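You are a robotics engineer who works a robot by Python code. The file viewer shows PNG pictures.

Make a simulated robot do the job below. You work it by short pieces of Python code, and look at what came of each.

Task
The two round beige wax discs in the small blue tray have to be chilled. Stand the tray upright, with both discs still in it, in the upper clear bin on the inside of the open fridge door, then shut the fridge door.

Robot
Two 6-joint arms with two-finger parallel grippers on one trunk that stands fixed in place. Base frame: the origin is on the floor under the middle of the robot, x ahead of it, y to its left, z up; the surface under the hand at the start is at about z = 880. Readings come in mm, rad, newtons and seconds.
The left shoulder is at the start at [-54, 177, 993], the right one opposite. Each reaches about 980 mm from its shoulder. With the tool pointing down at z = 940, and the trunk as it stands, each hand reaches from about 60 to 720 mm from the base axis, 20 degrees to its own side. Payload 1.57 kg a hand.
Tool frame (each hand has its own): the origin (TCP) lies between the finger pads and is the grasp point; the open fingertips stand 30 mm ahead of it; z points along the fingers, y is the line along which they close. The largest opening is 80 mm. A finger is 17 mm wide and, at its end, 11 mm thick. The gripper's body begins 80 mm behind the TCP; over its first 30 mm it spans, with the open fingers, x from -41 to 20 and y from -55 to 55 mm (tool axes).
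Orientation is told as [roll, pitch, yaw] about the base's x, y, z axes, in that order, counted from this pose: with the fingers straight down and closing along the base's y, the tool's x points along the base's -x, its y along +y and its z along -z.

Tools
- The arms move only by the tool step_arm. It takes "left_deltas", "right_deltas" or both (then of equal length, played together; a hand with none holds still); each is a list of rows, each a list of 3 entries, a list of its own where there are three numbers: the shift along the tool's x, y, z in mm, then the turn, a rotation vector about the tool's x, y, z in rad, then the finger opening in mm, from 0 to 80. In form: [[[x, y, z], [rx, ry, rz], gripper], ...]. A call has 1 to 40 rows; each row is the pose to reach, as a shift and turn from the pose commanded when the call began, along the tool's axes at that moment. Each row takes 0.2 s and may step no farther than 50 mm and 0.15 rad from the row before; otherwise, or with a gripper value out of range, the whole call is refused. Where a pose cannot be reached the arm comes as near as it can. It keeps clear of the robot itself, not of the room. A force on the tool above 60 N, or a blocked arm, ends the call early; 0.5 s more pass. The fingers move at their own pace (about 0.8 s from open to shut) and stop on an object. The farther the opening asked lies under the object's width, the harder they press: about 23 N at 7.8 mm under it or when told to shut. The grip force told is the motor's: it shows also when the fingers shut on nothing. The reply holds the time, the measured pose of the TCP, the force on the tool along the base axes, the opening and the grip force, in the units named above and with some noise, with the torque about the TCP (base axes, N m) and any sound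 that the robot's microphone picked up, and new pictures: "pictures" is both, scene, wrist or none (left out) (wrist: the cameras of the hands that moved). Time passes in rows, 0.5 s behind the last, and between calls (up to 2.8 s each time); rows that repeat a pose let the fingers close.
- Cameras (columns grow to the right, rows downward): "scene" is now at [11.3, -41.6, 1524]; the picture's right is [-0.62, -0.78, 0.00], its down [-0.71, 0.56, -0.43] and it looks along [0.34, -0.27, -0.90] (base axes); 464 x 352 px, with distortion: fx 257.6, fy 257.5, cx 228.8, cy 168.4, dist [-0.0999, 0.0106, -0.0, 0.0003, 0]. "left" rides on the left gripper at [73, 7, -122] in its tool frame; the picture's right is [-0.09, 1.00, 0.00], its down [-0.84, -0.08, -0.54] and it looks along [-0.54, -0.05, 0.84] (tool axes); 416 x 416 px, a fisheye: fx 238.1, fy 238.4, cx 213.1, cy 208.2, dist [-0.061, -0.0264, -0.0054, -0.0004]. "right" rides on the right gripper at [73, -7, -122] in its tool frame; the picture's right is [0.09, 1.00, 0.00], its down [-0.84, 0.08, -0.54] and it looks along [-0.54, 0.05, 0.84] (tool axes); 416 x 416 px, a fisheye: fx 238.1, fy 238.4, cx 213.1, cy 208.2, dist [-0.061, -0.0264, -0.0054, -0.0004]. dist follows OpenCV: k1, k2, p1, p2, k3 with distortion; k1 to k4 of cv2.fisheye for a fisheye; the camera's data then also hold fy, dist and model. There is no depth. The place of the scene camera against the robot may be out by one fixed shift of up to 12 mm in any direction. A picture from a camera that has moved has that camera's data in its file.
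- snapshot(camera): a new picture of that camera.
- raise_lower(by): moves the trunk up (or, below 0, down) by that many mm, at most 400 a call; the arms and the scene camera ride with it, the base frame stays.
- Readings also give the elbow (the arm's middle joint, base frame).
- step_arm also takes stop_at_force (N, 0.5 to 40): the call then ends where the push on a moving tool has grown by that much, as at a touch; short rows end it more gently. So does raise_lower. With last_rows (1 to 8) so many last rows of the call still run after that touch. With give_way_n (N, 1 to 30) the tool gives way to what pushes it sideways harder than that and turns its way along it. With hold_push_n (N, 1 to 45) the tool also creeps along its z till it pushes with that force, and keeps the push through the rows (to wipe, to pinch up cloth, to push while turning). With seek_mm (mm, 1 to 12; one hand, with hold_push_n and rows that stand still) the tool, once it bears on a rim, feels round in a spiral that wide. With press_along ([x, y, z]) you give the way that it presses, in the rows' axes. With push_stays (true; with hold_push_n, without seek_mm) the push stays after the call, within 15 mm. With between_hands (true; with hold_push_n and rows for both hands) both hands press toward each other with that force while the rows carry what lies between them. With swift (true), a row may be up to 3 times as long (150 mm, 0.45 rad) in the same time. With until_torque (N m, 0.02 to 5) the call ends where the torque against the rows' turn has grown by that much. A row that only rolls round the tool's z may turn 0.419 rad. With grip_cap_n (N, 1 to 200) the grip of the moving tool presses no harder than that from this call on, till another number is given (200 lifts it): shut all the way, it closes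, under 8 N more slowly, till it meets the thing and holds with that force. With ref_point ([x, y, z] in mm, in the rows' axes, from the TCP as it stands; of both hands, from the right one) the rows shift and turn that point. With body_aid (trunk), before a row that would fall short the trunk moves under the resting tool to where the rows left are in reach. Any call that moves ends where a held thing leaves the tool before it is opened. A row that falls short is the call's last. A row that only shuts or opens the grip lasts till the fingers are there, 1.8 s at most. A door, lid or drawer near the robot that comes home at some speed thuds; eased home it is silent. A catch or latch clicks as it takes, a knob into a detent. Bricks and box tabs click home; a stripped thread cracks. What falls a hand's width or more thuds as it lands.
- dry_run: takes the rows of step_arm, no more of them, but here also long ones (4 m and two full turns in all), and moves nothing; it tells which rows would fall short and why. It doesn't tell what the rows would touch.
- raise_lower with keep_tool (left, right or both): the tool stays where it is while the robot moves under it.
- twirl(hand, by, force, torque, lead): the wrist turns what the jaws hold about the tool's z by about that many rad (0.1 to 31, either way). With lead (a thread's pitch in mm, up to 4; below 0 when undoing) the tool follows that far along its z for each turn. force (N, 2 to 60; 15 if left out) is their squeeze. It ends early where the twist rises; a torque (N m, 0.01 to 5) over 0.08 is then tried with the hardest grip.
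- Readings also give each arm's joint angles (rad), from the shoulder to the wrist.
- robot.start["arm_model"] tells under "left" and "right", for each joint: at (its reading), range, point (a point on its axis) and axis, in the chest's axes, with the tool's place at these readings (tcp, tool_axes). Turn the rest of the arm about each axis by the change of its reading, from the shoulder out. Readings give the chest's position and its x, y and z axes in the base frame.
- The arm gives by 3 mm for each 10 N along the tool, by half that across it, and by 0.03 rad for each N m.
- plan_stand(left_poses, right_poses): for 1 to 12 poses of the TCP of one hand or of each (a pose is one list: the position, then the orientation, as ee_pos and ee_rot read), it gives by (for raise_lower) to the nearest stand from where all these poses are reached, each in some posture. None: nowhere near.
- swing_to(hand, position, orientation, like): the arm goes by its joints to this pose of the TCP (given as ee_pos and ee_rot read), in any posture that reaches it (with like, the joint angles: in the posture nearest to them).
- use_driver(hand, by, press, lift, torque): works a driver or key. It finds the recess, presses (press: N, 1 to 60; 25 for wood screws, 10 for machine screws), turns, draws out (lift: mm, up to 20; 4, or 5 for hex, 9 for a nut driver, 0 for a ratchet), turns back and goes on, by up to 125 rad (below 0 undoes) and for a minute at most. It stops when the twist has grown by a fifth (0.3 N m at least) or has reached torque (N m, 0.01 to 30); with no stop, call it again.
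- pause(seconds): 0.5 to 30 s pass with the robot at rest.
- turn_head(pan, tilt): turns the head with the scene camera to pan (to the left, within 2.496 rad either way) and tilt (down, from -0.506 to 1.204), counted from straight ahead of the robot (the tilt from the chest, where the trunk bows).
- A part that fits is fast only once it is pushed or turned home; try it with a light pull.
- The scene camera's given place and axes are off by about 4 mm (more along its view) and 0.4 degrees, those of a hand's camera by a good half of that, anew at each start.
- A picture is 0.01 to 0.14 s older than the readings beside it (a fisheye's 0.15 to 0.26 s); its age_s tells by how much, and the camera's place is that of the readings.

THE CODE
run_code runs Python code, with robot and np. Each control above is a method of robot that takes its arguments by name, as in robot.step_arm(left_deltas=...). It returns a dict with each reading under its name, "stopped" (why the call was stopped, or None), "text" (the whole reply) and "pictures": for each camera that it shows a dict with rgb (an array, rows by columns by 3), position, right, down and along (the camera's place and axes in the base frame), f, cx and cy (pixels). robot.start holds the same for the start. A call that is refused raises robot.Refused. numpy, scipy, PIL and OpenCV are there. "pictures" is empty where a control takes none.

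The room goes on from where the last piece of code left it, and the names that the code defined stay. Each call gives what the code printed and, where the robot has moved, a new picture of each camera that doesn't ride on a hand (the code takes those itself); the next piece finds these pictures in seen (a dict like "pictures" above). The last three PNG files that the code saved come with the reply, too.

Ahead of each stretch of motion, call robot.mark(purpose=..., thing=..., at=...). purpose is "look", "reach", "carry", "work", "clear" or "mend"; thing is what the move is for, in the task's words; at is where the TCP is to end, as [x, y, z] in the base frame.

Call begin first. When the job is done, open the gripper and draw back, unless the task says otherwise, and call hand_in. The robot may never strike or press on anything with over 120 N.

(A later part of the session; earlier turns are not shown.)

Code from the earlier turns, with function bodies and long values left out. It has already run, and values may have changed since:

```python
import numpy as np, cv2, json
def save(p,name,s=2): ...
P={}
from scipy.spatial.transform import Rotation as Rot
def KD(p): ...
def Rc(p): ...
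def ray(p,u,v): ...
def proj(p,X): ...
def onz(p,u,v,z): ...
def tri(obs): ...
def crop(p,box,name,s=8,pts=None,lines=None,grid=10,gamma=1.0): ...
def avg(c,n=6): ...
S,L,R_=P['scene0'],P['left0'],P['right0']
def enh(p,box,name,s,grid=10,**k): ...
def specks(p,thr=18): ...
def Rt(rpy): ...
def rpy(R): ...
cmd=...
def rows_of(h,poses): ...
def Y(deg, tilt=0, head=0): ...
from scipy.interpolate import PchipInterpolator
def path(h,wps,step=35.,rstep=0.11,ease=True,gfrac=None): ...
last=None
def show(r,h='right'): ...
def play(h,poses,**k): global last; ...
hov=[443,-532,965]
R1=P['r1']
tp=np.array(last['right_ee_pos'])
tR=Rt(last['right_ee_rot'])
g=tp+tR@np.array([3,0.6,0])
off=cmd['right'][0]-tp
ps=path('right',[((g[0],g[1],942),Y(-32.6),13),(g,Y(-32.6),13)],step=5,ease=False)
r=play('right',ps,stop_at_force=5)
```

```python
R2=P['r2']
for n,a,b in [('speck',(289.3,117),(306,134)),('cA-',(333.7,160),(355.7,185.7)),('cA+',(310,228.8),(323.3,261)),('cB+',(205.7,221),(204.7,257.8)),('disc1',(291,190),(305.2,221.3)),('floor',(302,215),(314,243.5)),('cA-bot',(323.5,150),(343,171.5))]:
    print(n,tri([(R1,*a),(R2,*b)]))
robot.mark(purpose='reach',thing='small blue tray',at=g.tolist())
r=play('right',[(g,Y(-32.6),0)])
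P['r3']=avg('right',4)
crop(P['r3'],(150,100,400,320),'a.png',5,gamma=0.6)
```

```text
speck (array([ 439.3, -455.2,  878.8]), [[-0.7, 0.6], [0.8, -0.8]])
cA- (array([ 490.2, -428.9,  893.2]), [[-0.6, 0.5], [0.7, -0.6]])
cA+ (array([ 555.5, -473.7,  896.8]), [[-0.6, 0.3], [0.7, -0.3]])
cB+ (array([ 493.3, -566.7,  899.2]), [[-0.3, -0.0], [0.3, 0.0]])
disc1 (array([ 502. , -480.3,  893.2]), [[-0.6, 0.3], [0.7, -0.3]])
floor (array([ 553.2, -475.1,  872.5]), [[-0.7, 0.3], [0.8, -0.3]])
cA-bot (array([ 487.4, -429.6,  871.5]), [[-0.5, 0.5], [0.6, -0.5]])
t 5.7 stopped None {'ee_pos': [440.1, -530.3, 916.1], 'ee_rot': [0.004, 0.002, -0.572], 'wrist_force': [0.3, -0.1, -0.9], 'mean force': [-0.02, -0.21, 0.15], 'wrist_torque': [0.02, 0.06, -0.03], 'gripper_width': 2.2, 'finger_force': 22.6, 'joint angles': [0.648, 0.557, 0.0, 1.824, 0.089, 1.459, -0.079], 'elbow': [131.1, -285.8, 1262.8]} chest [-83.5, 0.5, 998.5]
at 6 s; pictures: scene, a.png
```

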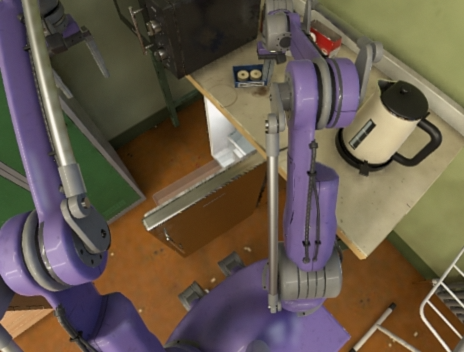

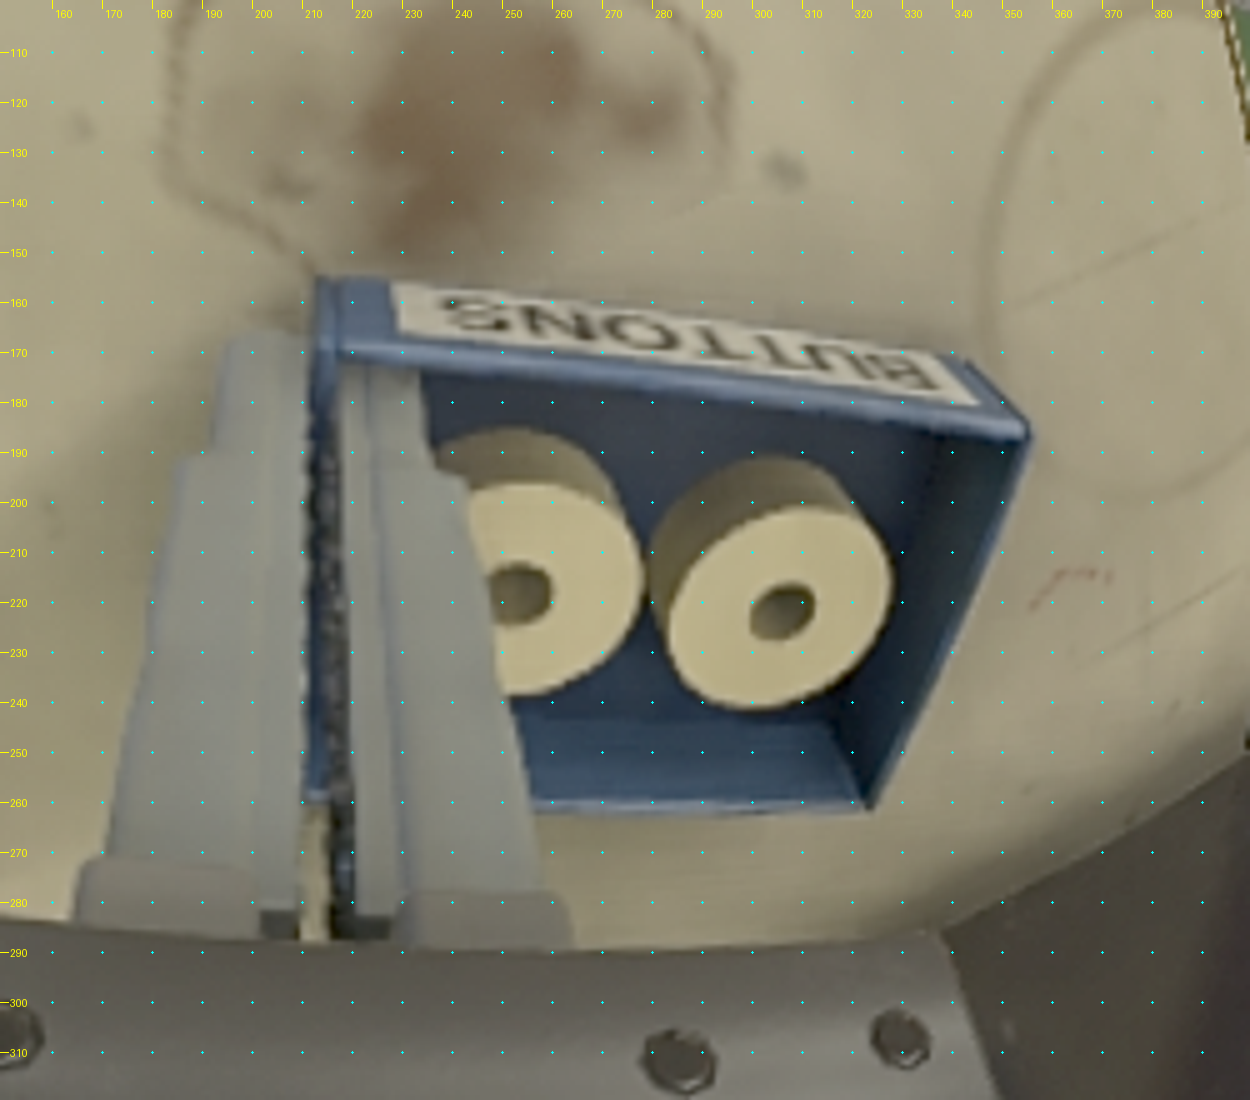

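```python
robot.mark(purpose='carry',thing='small blue tray with both wax discs',at=[412,-100,596])
ps=path('right',[((440,-528,940),Y(-32.6),0),((440,-505,968),Y(-25),0)],step=18,rstep=0.08)
r=play('right',ps)
P['r4']=avg('right',4)
crop(P['r4'],(150,100,400,320),'a.png',5,gamma=0.6)
crop(avg('left',4),(0,100,70,190),'b.png',10,gamma=0.8)
carry=path('right',[((440,-400,975),Y(25),0),((440,-280,955),Y(85),0),((438,-170,880),Y(145),0),((430,-112,810),Y(172),0),((425,-100,765),Y(175),0)],step=30,rstep=0.125)
print(len(carry))
```

```text
t 7.2 stopped None {'ee_pos': [438.1, -507.3, 967.4], 'ee_rot': [0.003, 0.002, -0.436], 'wrist_force': [0.3, -1.1, -1.1], 'wrist_torque': [-0.05, 0.03, 0.02], 'gripper_width': 2.1, 'finger_force': 23.2, 'joint angles': [0.623, 0.464, 0.0, 1.712, 0.086, 1.459, -0.19], 'elbow': [111.4, -266.4, 1278.1]} chest [-83.4, 0.5, 998.5]
32
at 7 s; pictures: scene, a.png, b.png
```

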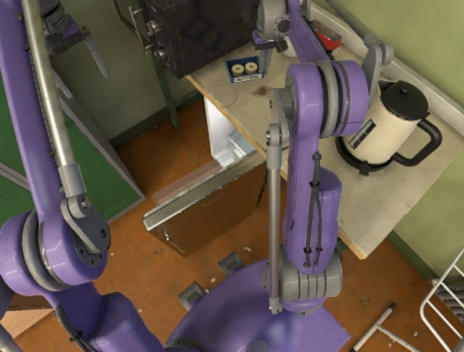

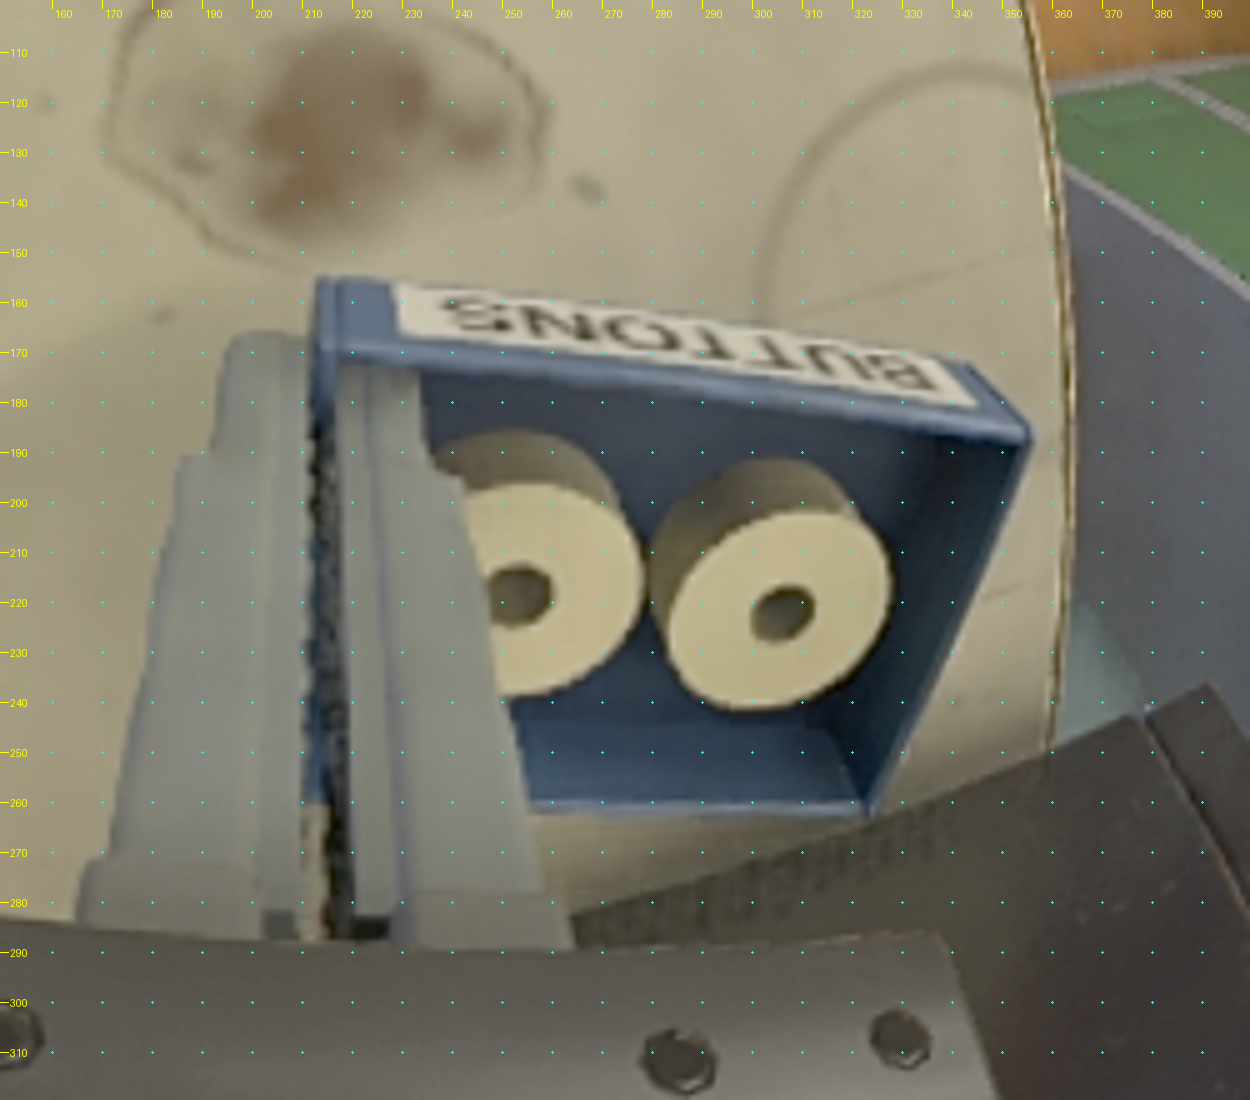

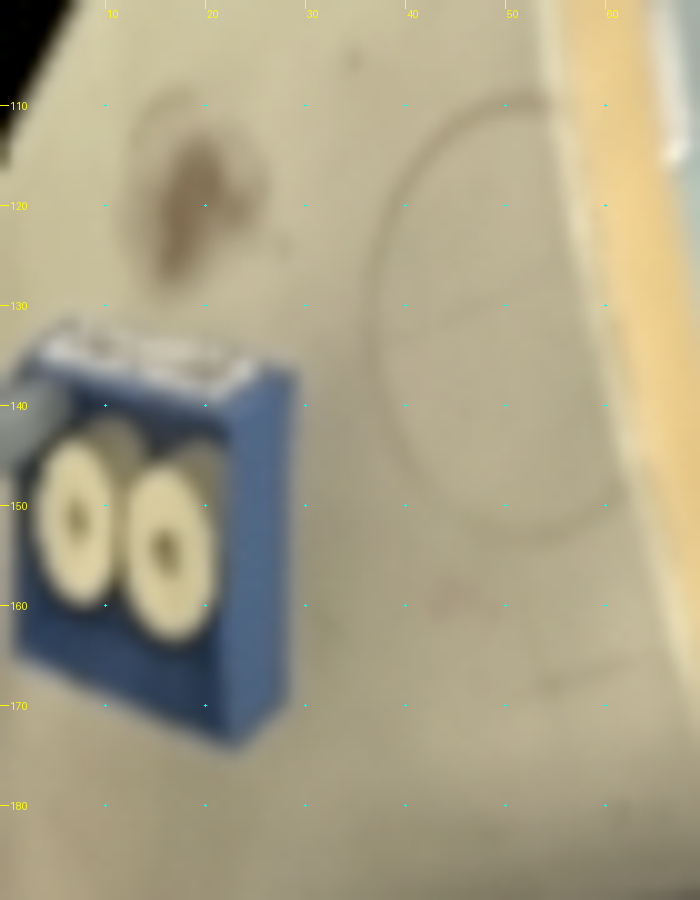

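```python
def rows_of(h,poses):
    p0,Q0,_=cmd[h]; out=[]; prev=np.zeros(3)
    for p,Q,gg in poses:
        v=Rot.from_matrix(Q0.T@Q).as_rotvec(); n=np.linalg.norm(v)
        if n>1e-6:
            v2=v-2*np.pi*v/n
            if np.linalg.norm(v2-prev)<np.linalg.norm(v-prev): v=v2
        prev=v; out.append([(Q0.T@(np.array(p)-p0)).tolist(),v.tolist(),float(gg)])
    return out
TC=np.array([(15,-2,38),(-66,-2,38),(-66,110,38),(15,110,38)],float)
ok=True
for p,Q,_ in carry:
    W=p+TC@Q.T
    dc=min(np.hypot(max(w[1]+345,0),max(w[2]-882,0)) for w in W)
    dd=min(np.hypot(max(w[0]-(344+(w[1]+20)*0.087),0),max(w[2]-750,0)) for w in W)
    print(p.round(),round(dc),round(dd)); ok&=dc>25 and dd>18
d=robot.dry_run(right_deltas=rows_of('right',carry+[((412,-100,596),Y(175),0)])); print(d['text'])
if ok and 'every row is in reach' in d['text']:
    robot.mark(purpose='carry',thing='small blue tray with both wax discs',at=[412,-100,596])
    r=play('right',carry)
    P['r5']=avg('right'); P['l5']=avg('left'); P['s5']=avg('scene')
    save(P['r5'],'a.png',3); crop(P['l5'],(50,0,290,160),'b.png',5); crop(P['s5'],(100,90,290,270),'c.png',6)
```

```text
[ 440. -500.  969.] 49 219
[ 440. -490.  970.] 50 219
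[ 440. -475.  972.] 52 220
[ 440. -461.  973.] 53 219
[ 440. -446.  974.] 54 213
[ 440. -432.  975.] 55 207
[ 440. -417.  975.] 55 202
[ 440. -403.  975.] 55 197
[ 440. -389.  975.] 55 194
[ 440. -375.  974.] 54 190
[ 440. -360.  972.] 52 187
[ 440. -346.  970.] 50 184
[ 440. -332.  968.] 48 181
[ 440. -319.  965.] 46 177
[ 440. -305.  962.] 49 174
[ 440. -291.  958.] 54 170
[ 440. -278.  954.] 62 167
[ 440. -265.  950.] 66 162
[ 440. -252.  944.] 64 156
[ 440. -240.  937.] 61 149
[ 440. -228.  928.] 60 140
[ 439. -215.  919.] 60 131
[ 439. -203.  909.] 63 121
[ 439. -190.  898.] 67 110
[ 438. -177.  886.] 73 98
[ 438. -163.  873.] 81 85
[ 436. -146.  858.] 92 70
[ 434. -130.  839.] 106 52
[ 431. -116.  819.] 118 36
[ 428. -107.  795.] 127 23
[ 426. -102.  775.] 132 22
[ 425. -100.  765.] 134 22
every row is in reach
t 13.9 stopped None {'ee_pos': [424.0, -102.3, 763.3], 'ee_rot': [-0.005, 0.001, 3.055], 'wrist_force': [0.3, -0.4, -0.9], 'wrist_torque': [0.05, -0.03, 0.01], 'gripper_width': 2.1, 'finger_force': 23.0, 'joint angles': [-0.154, 0.524, 0.0, 2.424, -0.019, 1.428, -2.899], 'elbow': [159.6, -147.4, 1261.2]} chest [-83.4, 0.5, 998.6]
at 14 s; pictures: scene, a.png, b.png, c.png
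```

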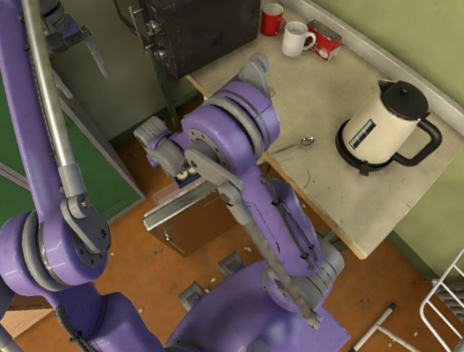

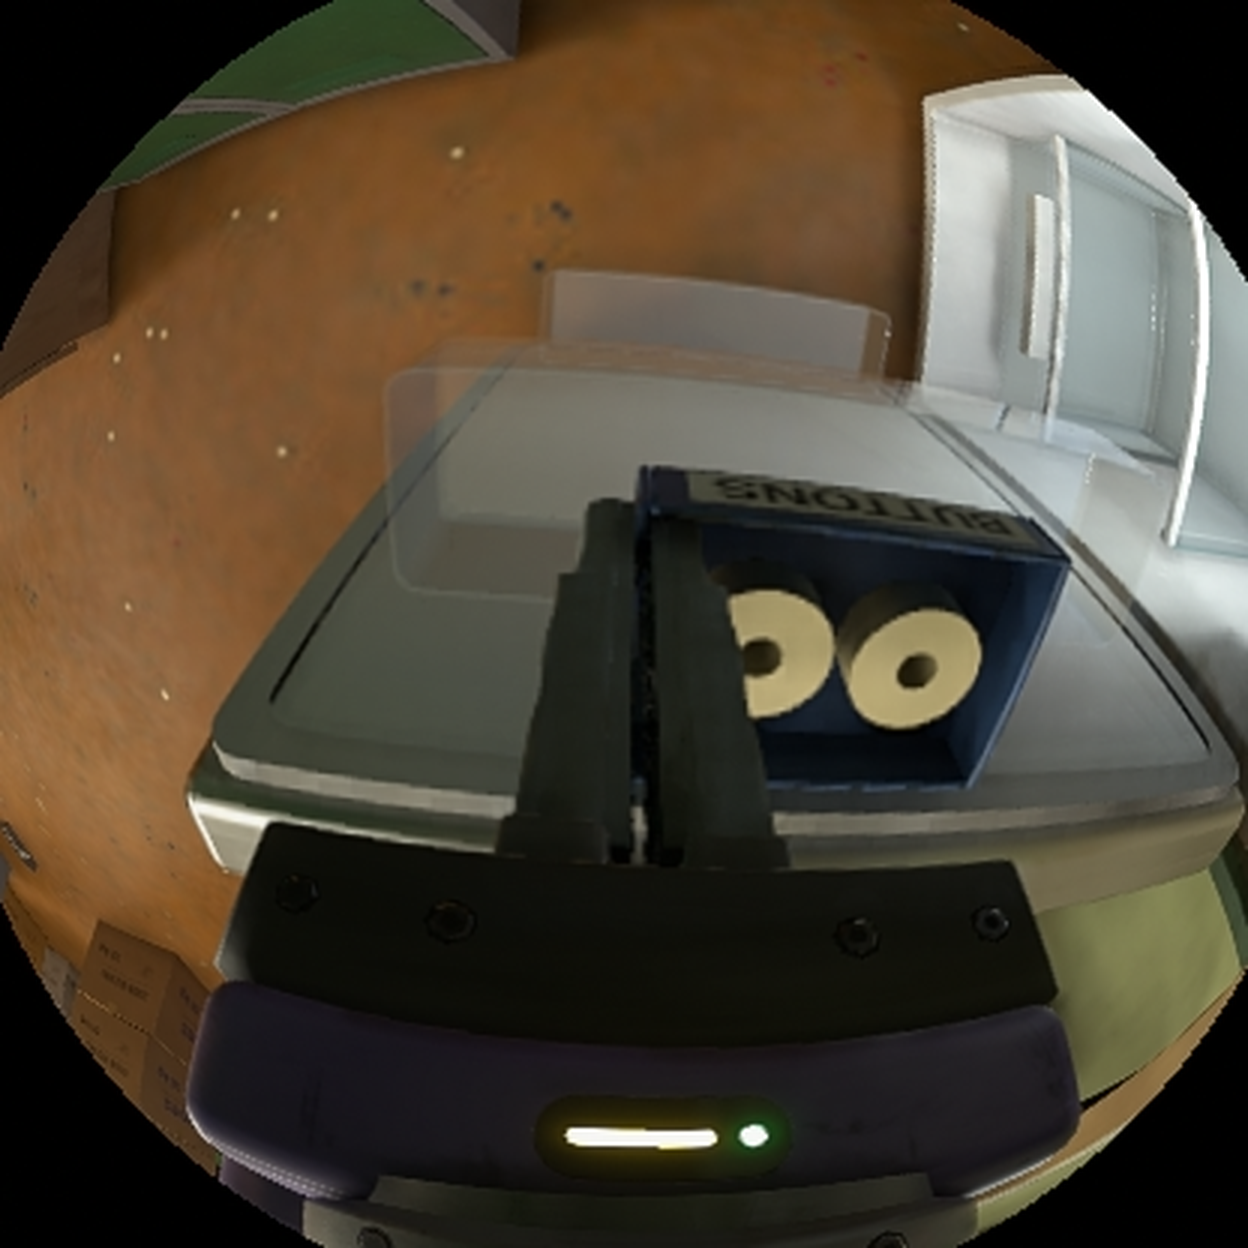

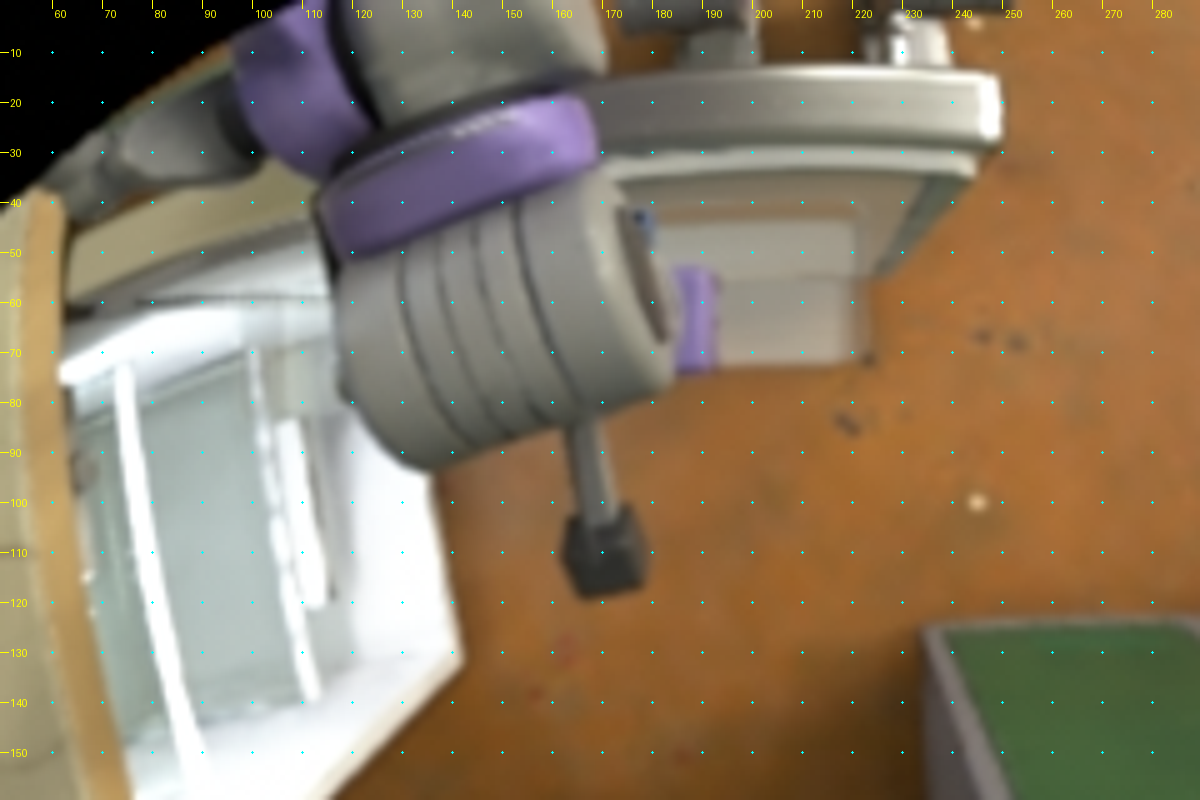

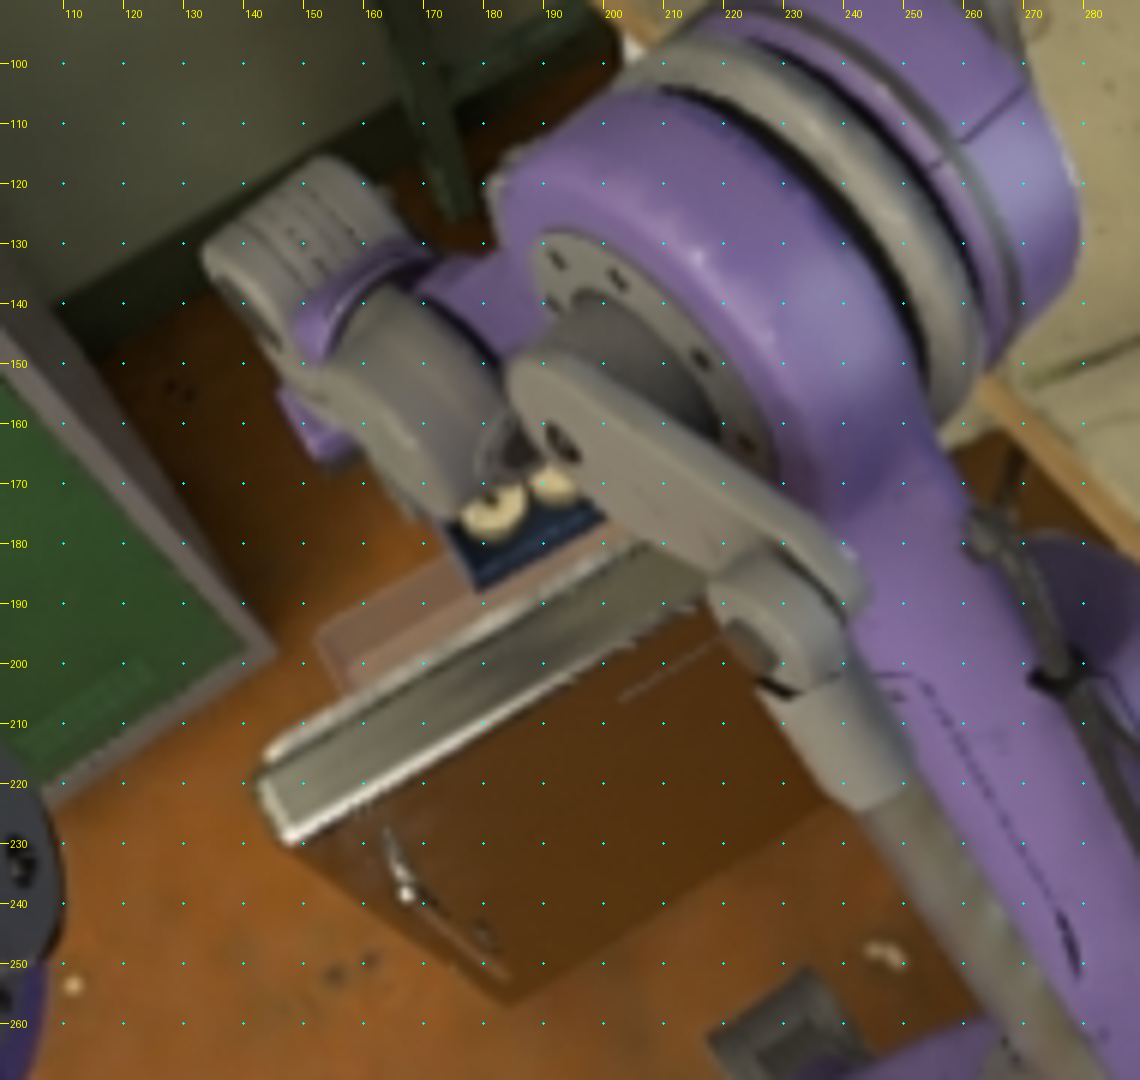

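```python
R5=P['r5']
enh(R5,(50,80,230,300),'a.png',6)
enh(R5,(230,10,416,310),'b.png',5)
ch=np.array(robot.start['chest position']); CA=np.array(robot.start['chest axes'])
w5=ch+CA.T@np.array([209.4,-300.1,365.7]); print(w5)
for uv in [(285,66),(300,66),(318,68),(322,50)]:
    o,d=ray(S,uv[0]-5,uv[1]-5); hd=np.array([0.8235,-0.5673,0]); 
    print([ (o+d*((w5-o)@hd+k)/(d@hd)-w5).round() for k in (-45,0,45)])
for u,v,s in specks(R5):
    if s>18 and np.hypot(u-213,v-208)<220: print(round(u,1),round(v,1),round(s),onz(R5,u,v,2)[:2].round(0))
```

```text
[ 175.35937 -299.72033 1330.95478]
[array([-12.,  61., -20.]), array([ 16.,  24., -61.]), array([  45.,  -14., -101.])]
[array([-23.,  46., -21.]), array([  4.,   6., -61.]), array([  31.,  -34., -102.])]
[array([-36.,  27., -24.]), array([-11., -17., -66.]), array([  13.,  -61., -107.])]
[array([-34.,  30.,   2.]), array([-10., -14., -35.]), array([ 15., -57., -71.])]
151.9 50.4 43 [614. 128.]
78.1 70.9 37 [601. 465.]
90.5 71.3 39 [580. 398.]
49.2 110.4 32 [456. 656.]
54.2 110.9 34 [444. 621.]
38.5 118.9 32 [433. 745.]
36.6 144.9 29 [298. 789.]
93.5 150.1 36 [221. 418.]
42.2 201.9 27 [-38. 866.]
54.6 231.3 34 [-245.  852.]
7.2 284.4 24 [-1233.  2494.]
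80.6 288.7 38 [-790.  882.]
72.2 319.2 26 [-1411.  1315.]
at 14 s; pictures: a.png, b.png
```

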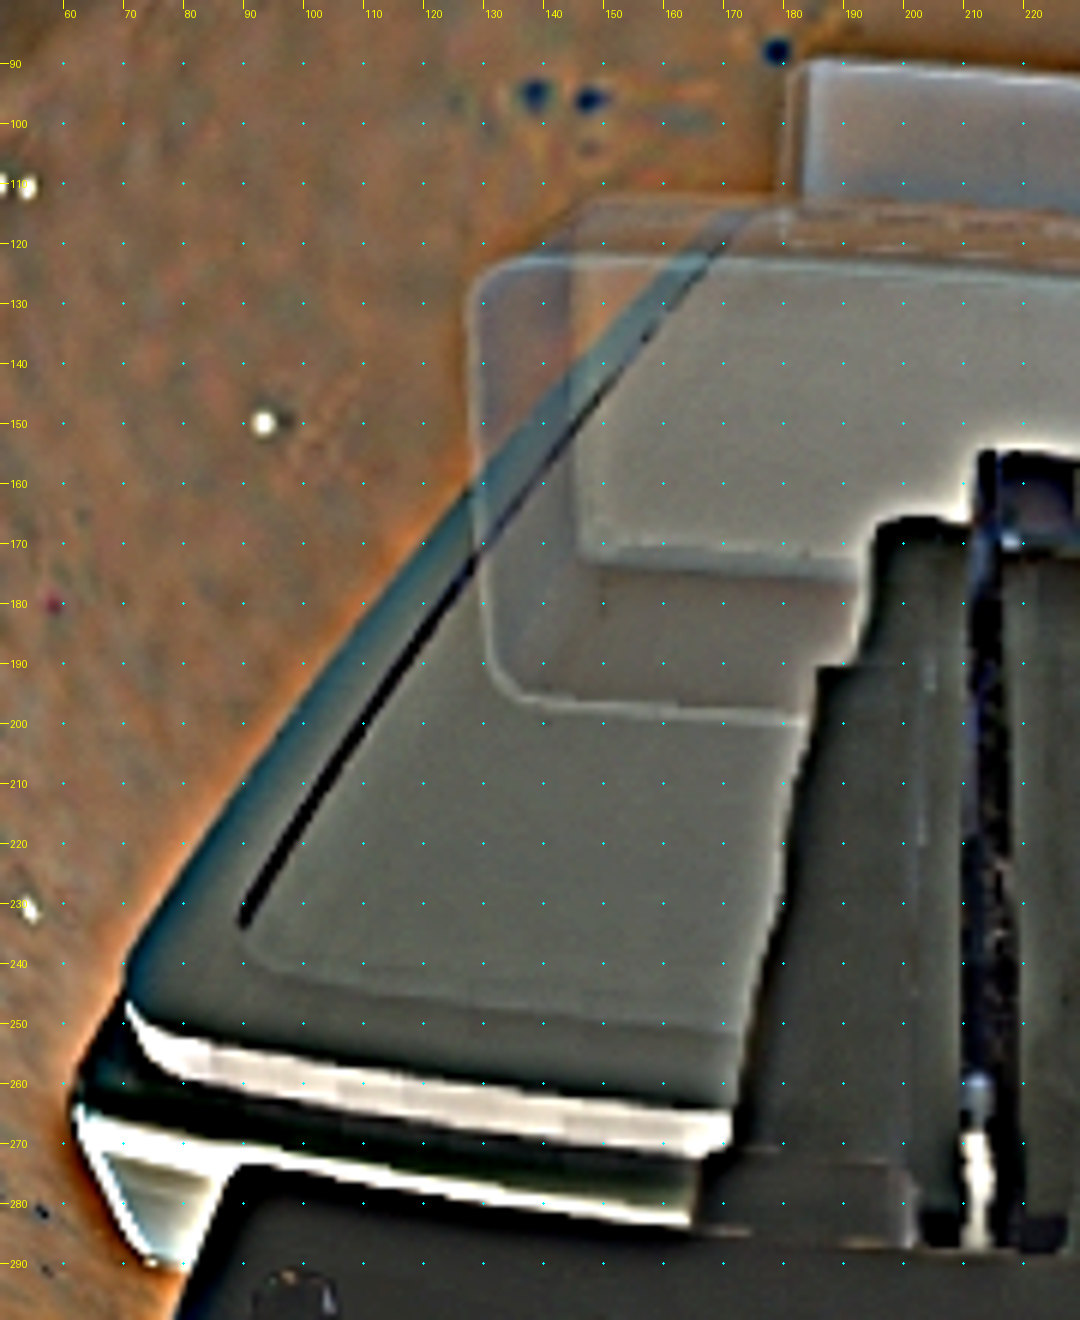

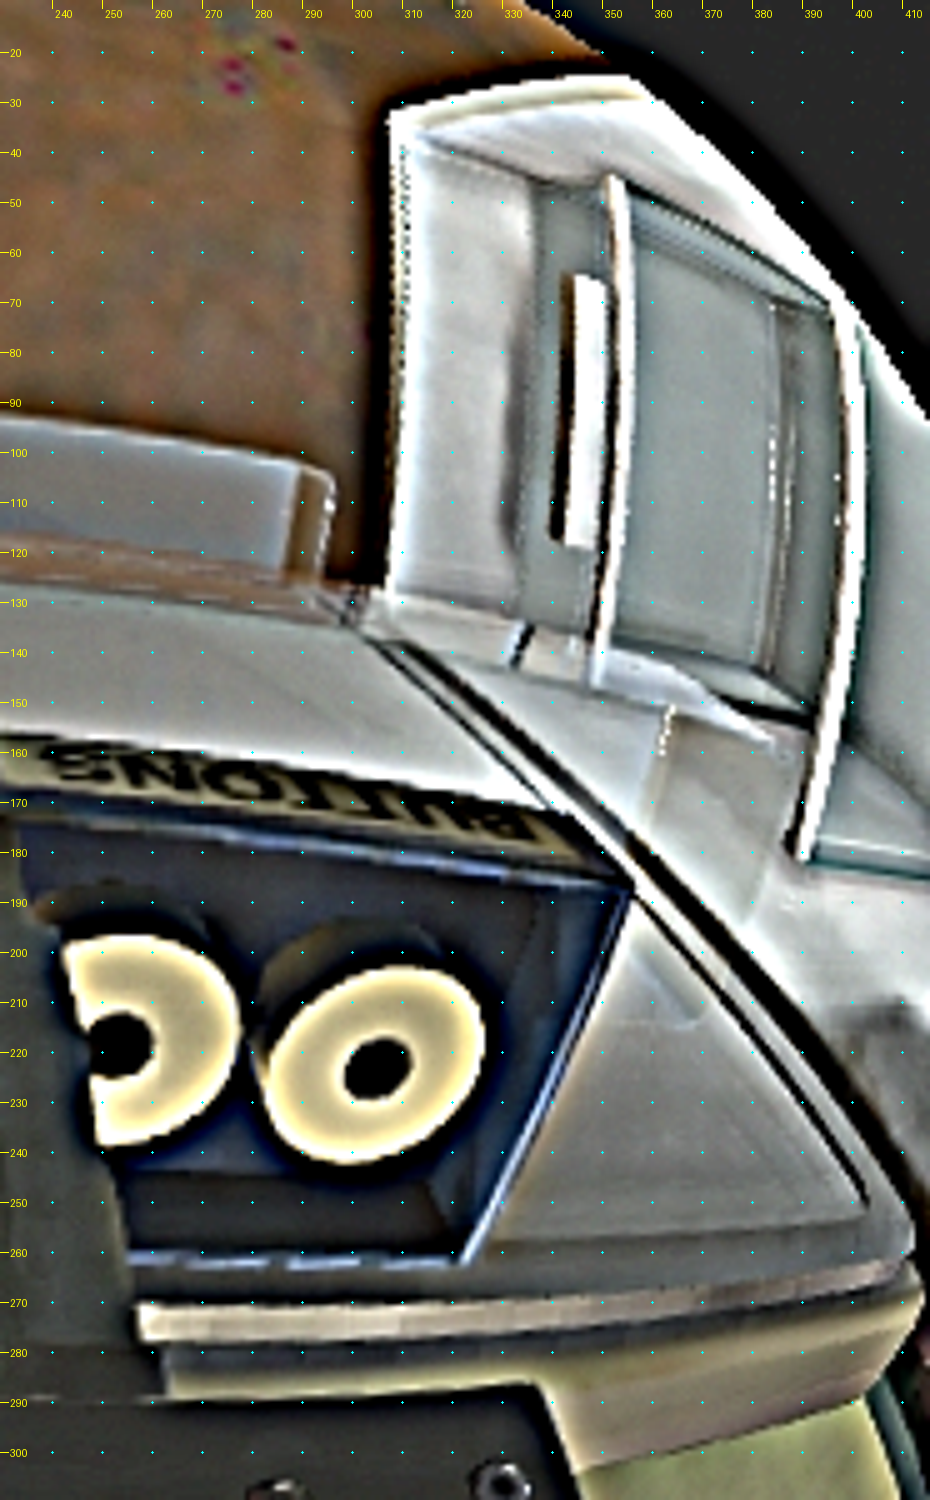

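```python
from scipy.optimize import least_squares
V={'S':(S,0),'L':(L,1),'R0':(R_,2),'R1':(R1,2),'R2':(R2,2),'R5':(R5,2)}
def corr(p,c):
    q=dict(p); R=Rc(p); q['position']=p['position']+R@c[:3]; R2_=R@Rot.from_rotvec(c[3:]*1e-3).as_matrix()
    q['right'],q['down'],q['along']=R2_.T; return q
PT=[ # (obs, z prior)
([('L',291.5,37.5),('R0',346.3,108.3),('S',139.6,310.4),('R5',93.5,150.1)],3),
([('L',347.1,59.7),('R0',383.5,135.5),('R5',36.6,144.9)],3),
([('L',343.3,77.5),('R0',375.2,151.6),('R5',38.5,118.9)],3),
([('L',245,100),('R5',151.9,50.4),('R0',290.6,160.6)],3),
([('L',303.7,98.6),('R5',78.1,70.9)],3),
([('L',292.6,94.4),('R5',90.5,71.3),('S',111.6,253.8)],3),
([('L',326.5,75.9),('R5',54.2,110.9)],3),
([('L',331.6,78.7),('R5',49.2,110.4)],3),
([('R0',395.8,96.6),('R5',42.2,201.9)],3),
([('R0',285.3,71.1),('S',212.8,279.5)],3),
([('R1',289.3,117),('R2',306,134),('R0',149.9,220.2)],None),
([('R1',291,190),('R2',305.2,221.3),('R0',138,249.9),('L',22.3,152.3),('S',242.4,74.1)],None),
([('R1',310,228.8),('R2',323.3,261),('R0',143.3,269.8),('L',27.3,171.5),('S',232,65.6)],None),
([('R1',333.7,160),('R2',355.7,185.7),('R0',161,248),('L',30,141),('S',233.6,82.3)],None),
([('R1',323.5,150),('R2',343,171.5),('R0',163,240),('L',35.3,137.5),('S',234.3,87.2)],None),
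([('S',147,230.5),('L',249,14.5),('R0',373.3,157.5),('R5',73,290.5)],None),
([('S',142,219.5),('L',249.5,28.5),('R0',368.5,171.5),('R5',61.5,263)],None),
([('S',211,155),('L',142,131.5),('R5',307,31.5)],None),
]
LN={'top_out':[('S',200,199),('S',265,161),('S',160,223.5),('R0',222,112),('R0',300,130),('R0',340,143),('L',210,12.5),('L',130,21.5),('R5',350,303),('R5',398,291)],
'gasket':[('S',150,210.3),('S',200,180),('R0',222,137.5),('R0',300,155.5),('R0',350,170.5),('L',210,33.3),('L',150,39.3),('R5',100,255.8),('R5',160,263.6),('R5',270,270.5),('R5',380,265)],
'rim_front':[('S',160,190),('S',210,161),('R0',220,161.8),('R0',265,170),('R0',305,179.5),('L',210,72),('L',150,76.3),('R5',150,121.5),('R5',220,124),('R5',280,133),('R5',340,146.5)],
'bot_front':[('R5',155,112.3),('R5',220,115),('R5',280,123),('R5',325,133)],
'rim_back':[('L',210,39.8),('L',150,45.3),('R5',145,197.3),('R5',180,199.3),('R5',358,214.7)],
'floor_back':[('L',210,43.4),('L',150,48.5),('R5',155,173.7),('R5',188,175.8)],
'floor_front':[('S',165,196),('S',212,168.7),('R0',220,153),('R0',270,162),('R0',305,171)]}
def unpack(x):
    cams={k:corr(p,x[6*i:6*i+6]) for k,(p,i) in V.items()}
    X=x[18:18+3*len(PT)].reshape(-1,3); phi=x[18+3*len(PT)]; ln=x[19+3*len(PT):].reshape(-1,2)
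    return cams,X,phi,dict(zip(LN,ln))
def res(x):
    cams,X,phi,ln=unpack(x); o=[]
    for i,(sp,sr) in enumerate([(7,5),(1.5,2.5),(1.5,2.5)]): o+=list(x[6*i:6*i+3]/sp)+list(x[6*i+3:6*i+6]/sr)
    for (obs,z),Xi in zip(PT,X):
        for k,u,v in obs: o+=list((proj(cams[k],Xi)[0]-[u,v])/0.5)
        if z is not None: o.append((Xi[2]-z)/2)
    t=np.array([np.cos(phi),np.sin(phi),0]); n=np.array([t[1],-t[0],0])
    for name,obs in LN.items():
        A=np.array([0,-100,0])+np.array([ln[name][0],0,ln[name][1]])
        for k,u,v in obs:
            c,d=ray(cams[k],u,v); m=np.cross(t,A-c); m/=np.linalg.norm(m); o.append(m@d*240/0.5)
    o.append((ln['bot_front'][0]-ln['rim_front'][0])/1)
    return np.array(o)
def fit():
    global cams,X,phi,ln,sol
    x0=np.r_[np.zeros(18),np.concatenate([tri([(V[k][0],u,v) for k,u,v in obs])[0] for obs,z in PT]),np.radians(85),np.tile([380,650],len(LN))]
    sol=least_squares(res,x0,loss='soft_l1'); cams,X,phi,ln=unpack(sol.x)
    print('rms',np.sqrt(np.mean(sol.fun**2)),sol.x[:18].round(1).reshape(3,6)); print(X[10:].round(1)); print(np.degrees(phi),{k:v.round(1).tolist() for k,v in ln.items()})
fit()
```

```text
rms 0.777086010457369 [[-6.2 -3.3 -9.7  1.5 -0.3 -2.5]
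 [-1.2 -0.9 -0.1 -4.1 -0.5 -1.2]
 [ 1.7  0.2 -0.1 -3.4  1.5  2.2]]
[[ 440.7 -454.3  880.1]
 [ 501.4 -479.5  896.9]
 [ 551.7 -473.3  902.6]
 [ 485.9 -431.4  902. ]
 [ 484.2 -431.3  880.4]
 [ 295.8   59.   754. ]
 [ 338.    56.2  750. ]
 [ 719.6 -444.7   49. ]]
84.93966279143739 {'top_out': [280.9, 752.0], 'gasket': [340.3, 743.2], 'rim_front': [438.3, 630.0], 'bot_front': [438.3, 567.6], 'rim_back': [341.4, 634.3], 'floor_back': [342.8, 567.2], 'floor_front': [439.1, 554.2]}
at 14 s; pictures: none, as the robot has not moved
```

```python
cR=sol.x[12:18]; cL=sol.x[6:12]; cS=sol.x[:6]
tp=np.array(last['right_ee_pos']); tR=Rt(last['right_ee_rot'])
C5=cams['R5']
TT=np.array([(onz(C5,u,v,tp[2]-14)-tp)@tR for u,v in [(211.8,167),(356,185.7),(323.8,263),(256,262)]]); print(TT.round(1))
t=np.array([np.cos(phi),np.sin(phi),0]); n=np.array([t[1],-t[0],0])
xc=TT[:,0].mean(); yawerr=np.degrees(np.mean([np.arctan2(TT[1,0]-TT[0,0],TT[1,1]-TT[0,1]),np.arctan2(TT[2,0]-TT[3,0],TT[2,1]-TT[3,1])])); print(xc,yawerr)
B=np.array([389.7,-100,0])-n*xc; yaw=np.degrees(phi)+90-yawerr; print(B,yaw)
robot.mark(purpose='carry',thing='small blue tray with both wax discs',at=[B[0],B[1],603])
ps=path('right',[((B[0]+4,B[1],715),Y(yaw),0),((B[0],B[1],680),Y(yaw),0)],step=20)
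r=play('right',ps)
P['r6']=avg('right'); R6=P['r6']
def doorlines(names=('rim_front','rim_back','floor_back','bot_front')):
    return [(np.array([ln[k][0],-100,ln[k][1]])+t*90,np.array([ln[k][0],-100,ln[k][1]])+t*50) for k in names]+[(np.array([ln[k][0],-100,ln[k][1]])-t*190,np.array([ln[k][0],-100,ln[k][1]])-t*230) for k in names]
enh(corr(R6,cR),(70,90,416,300),'a.png',4,lines=doorlines())
crop(avg('left'),(130,0,270,110),'b.png',8)
crop(avg('scene'),(130,130,250,240),'c.png',8)
```

```text
[[ 13.5  -0.9  14. ]
 [ 13.1 108.6  13.5]
 [-67.8 110.2  13.4]
 [-66.9  43.1  13.7]]
-27.017629316010087 -0.4753633361280048
[ 416.61232442 -102.38308378    0.        ] 175.4150261275654
t 15.6 stopped None {'ee_pos': [418.6, -103.5, 680.3], 'ee_rot': [0.002, -0.002, 3.062], 'wrist_force': [-0.5, 0.2, -1.4], 'wrist_torque': [0.04, -0.03, 0.01], 'gripper_width': 2.1, 'finger_force': 22.8, 'joint angles': [-0.154, 0.747, 0.0, 2.637, -0.023, 1.433, -2.906], 'elbow': [208.5, -141.8, 1207.3]} chest [-83.4, 0.5, 998.5]
at 16 s; pictures: scene, a.png, b.png, c.png
```

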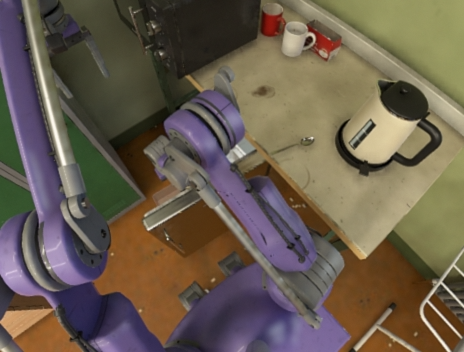

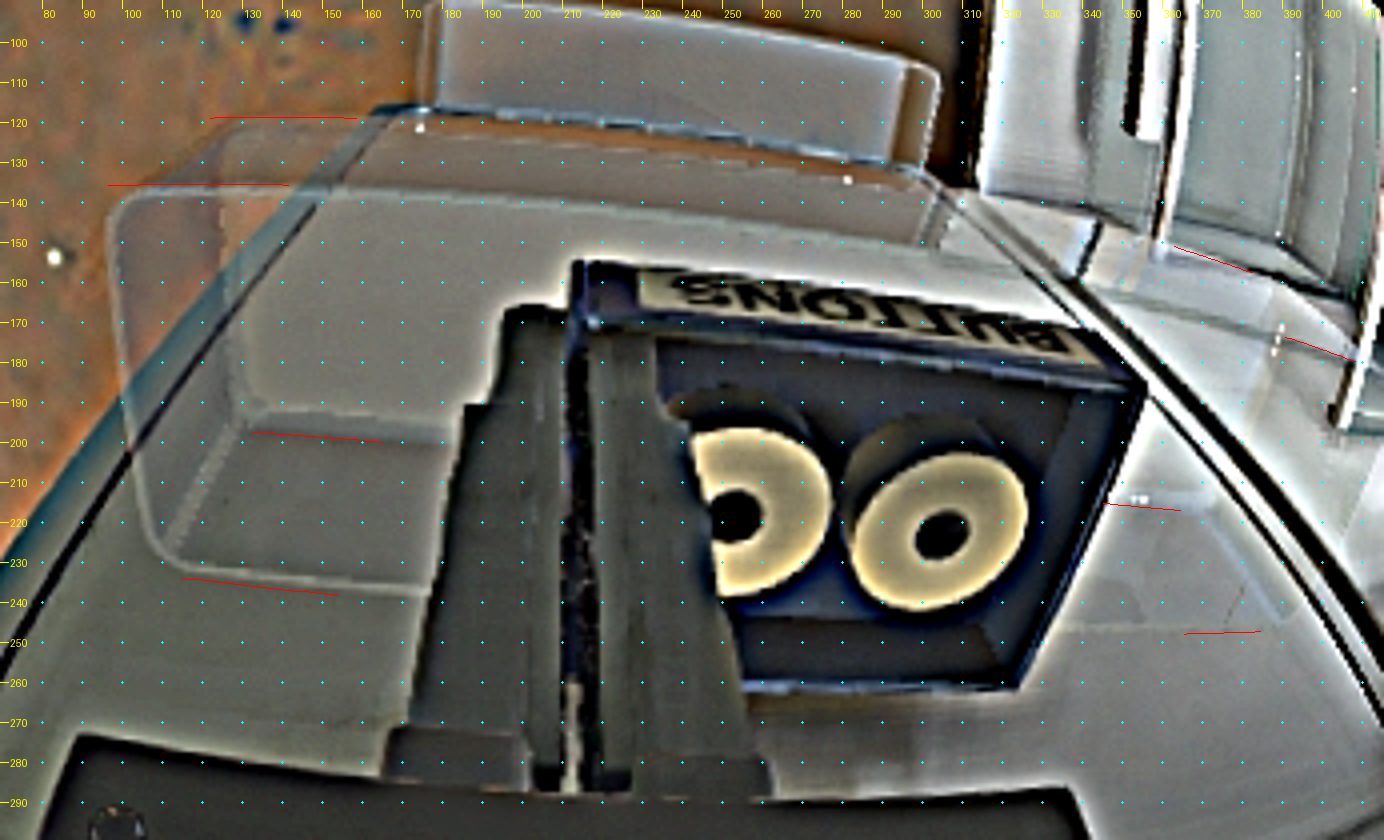

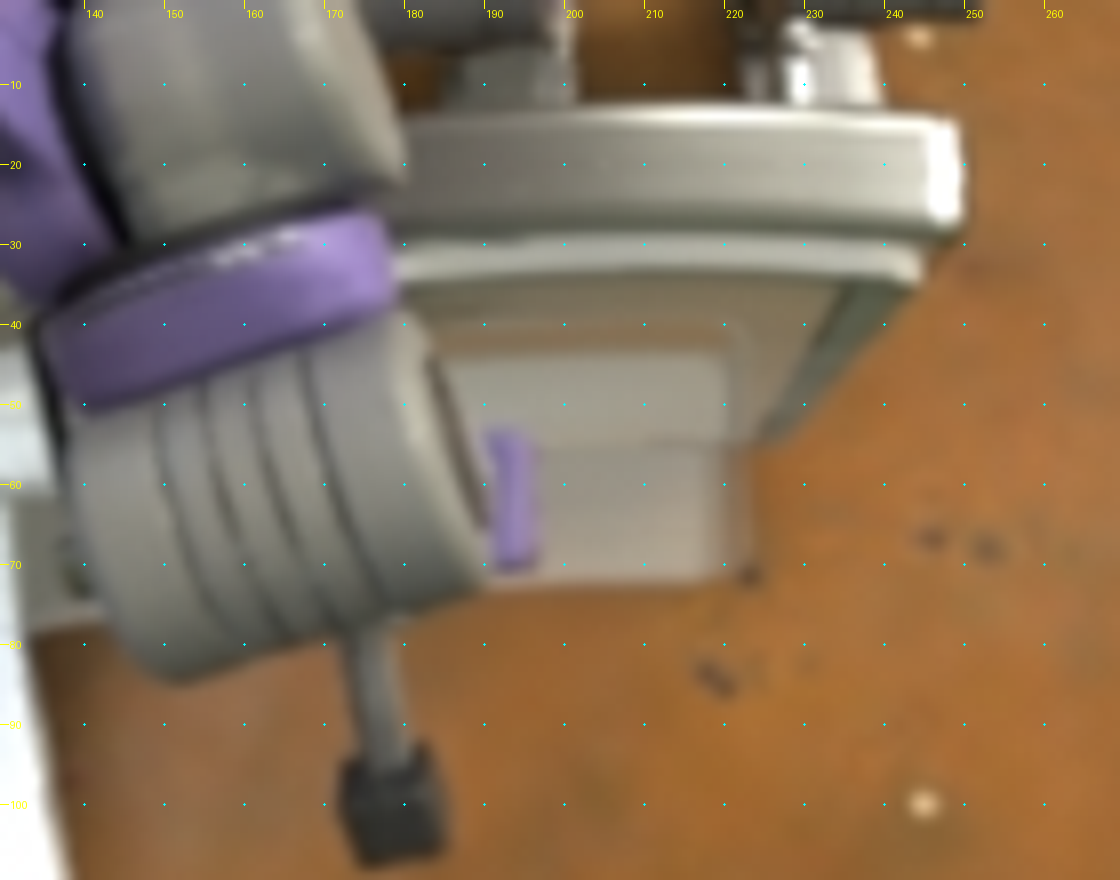

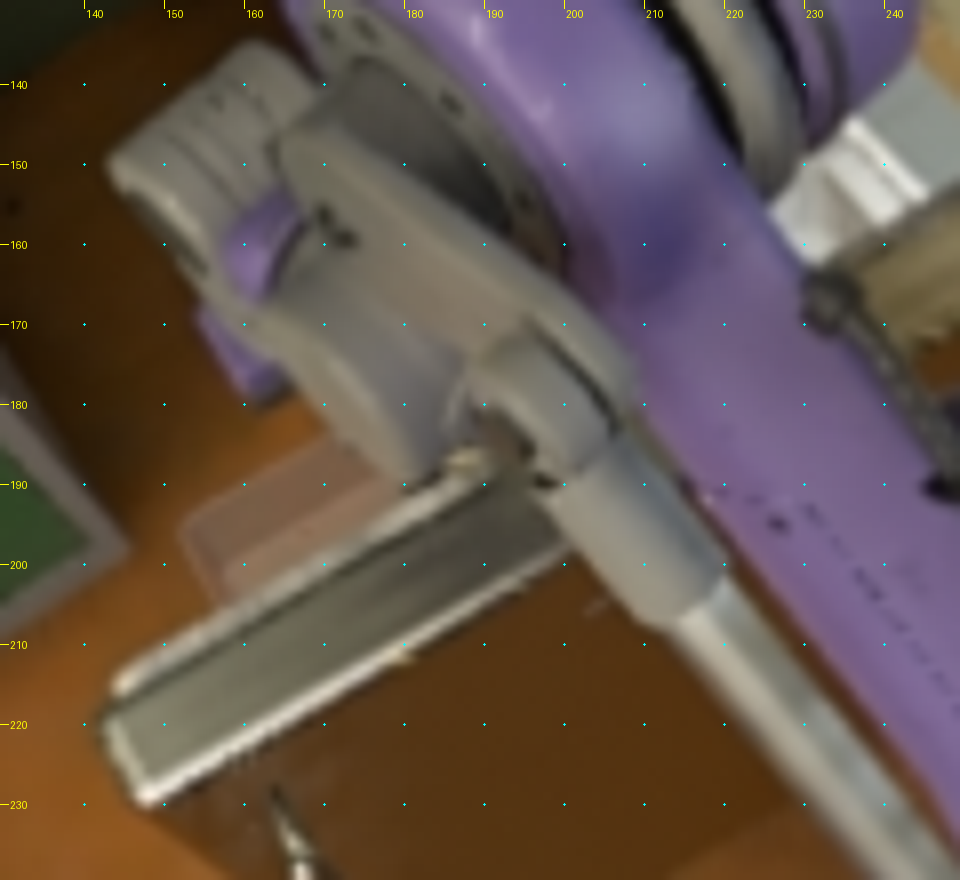

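```python
V['R6']=(R6,2)
LN['rim_front']+=[('R6',120,136.5),('R6',210,140),('R6',290,150),('R6',375,170)]
LN['bot_front']+=[('R6',140,121),('R6',210,124.5),('R6',280,134)]
LN['rim_back']+=[('R6',125,233),('R6',170,237.5),('R6',350,246.5)]
LN['floor_back']+=[('R6',140,197.3),('R6',178,200.7),('R6',360,216)]
PT[0][0].append(('R6',83,153.7))
fit()
robot.mark(purpose='carry',thing='small blue tray with both wax discs',at=[B[0],B[1],600])
print(robot.dry_run(right_deltas=rows_of('right',[((B[0],B[1],588),Y(yaw),0)]))['text'])
```

```text
rms 0.8626352394802155 [[-6.1 -2.5 -9.5  2.2 -0.5 -2.7]
 [-1.1 -1.  -0.3 -3.6 -0.7 -1. ]
 [ 2.1 -0.2 -0.4 -4.3  1.4  1.7]]
[[ 440.3 -454.   880.6]
 [ 501.  -479.   897.3]
 [ 551.2 -472.8  902.9]
 [ 485.5 -431.1  902.4]
 [ 483.8 -431.   880.7]
 [ 295.5   59.1  753.9]
 [ 337.7   56.3  749.8]
 [ 719.5 -444.4   49.6]]
84.98221782378874 {'top_out': [280.7, 751.8], 'gasket': [340.2, 742.8], 'rim_front': [438.4, 630.3], 'bot_front': [440.5, 584.5], 'rim_back': [338.4, 627.5], 'floor_back': [341.4, 563.4], 'floor_front': [439.4, 553.3]}
every row is in reach
at 16 s; pictures: scene
```

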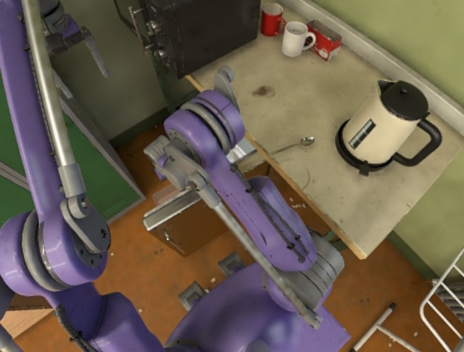

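```python
B=B-n*1.3
zs=list(np.arange(675,609,-5))+list(np.arange(607.5,589,-2.5))
robot.mark(purpose='carry',thing='small blue tray with both wax discs',at=[B[0],B[1],599])
r=play('right',[((B[0],B[1],z),Y(yaw),0) for z in zs],stop_at_force=3.5)
print(r['text'][:400])
P['r7']=avg('right'); R7=P['r7']
enh(corr(R7,cR),(50,90,416,320),'a.png',4,lines=doorlines())
crop(R7,(50,90,416,320),'b.png',4,gamma=0.7)
crop(avg('left'),(130,0,270,110),'c.png',8)
```

```text
t 20.4 stopped stopped in row 21 (right hand): the force on the tool changed by as much as was asked; the commanded pose now lies on the row's line, as far along as the tool got {'ee_pos': [415.0, -103.2, 596.4], 'ee_rot': [0.002, -0.002, 3.064], 'wrist_force': [0.4, -0.3, 0.2], 'wrist_torque': [0.06, -0.02, 0.03], 'gripper_width': 2.1, 'finger_force': 23.3, 'joint angles': [-0.15, 0.988, 0.0, 2.789, -0.023, 1.433, -2.909], 'elbow': [251.8, -135.6, 1141.1]} chest [-83.6, 0.5, 998.5]
clock: 20.4
left_ee_pos: [523.9, -36.8, 1153.0]
left_ee_rot: [0.001, -0.001, 0.0]
left_wrist_force: [0.0, -0.2, -0.3]
left_wrist_torque: [0.0, 0.01, -0.01]
left_gripper_width: 80.0
left_finger_force: 0.0
left_joint angles: [-0.391, 0.625, 0.0, 0.965, -0.054, 1.44, 0.394]
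left_elbow: [166.9, 101.4, 1242.1]
right_ee_pos: [415.0, -103.2, 596.4]
right_ee_rot: [0.002, -0.002, 3.064]
right_wrist_force:
at 20 s; pictures: scene, a.png, b.png, c.png
```

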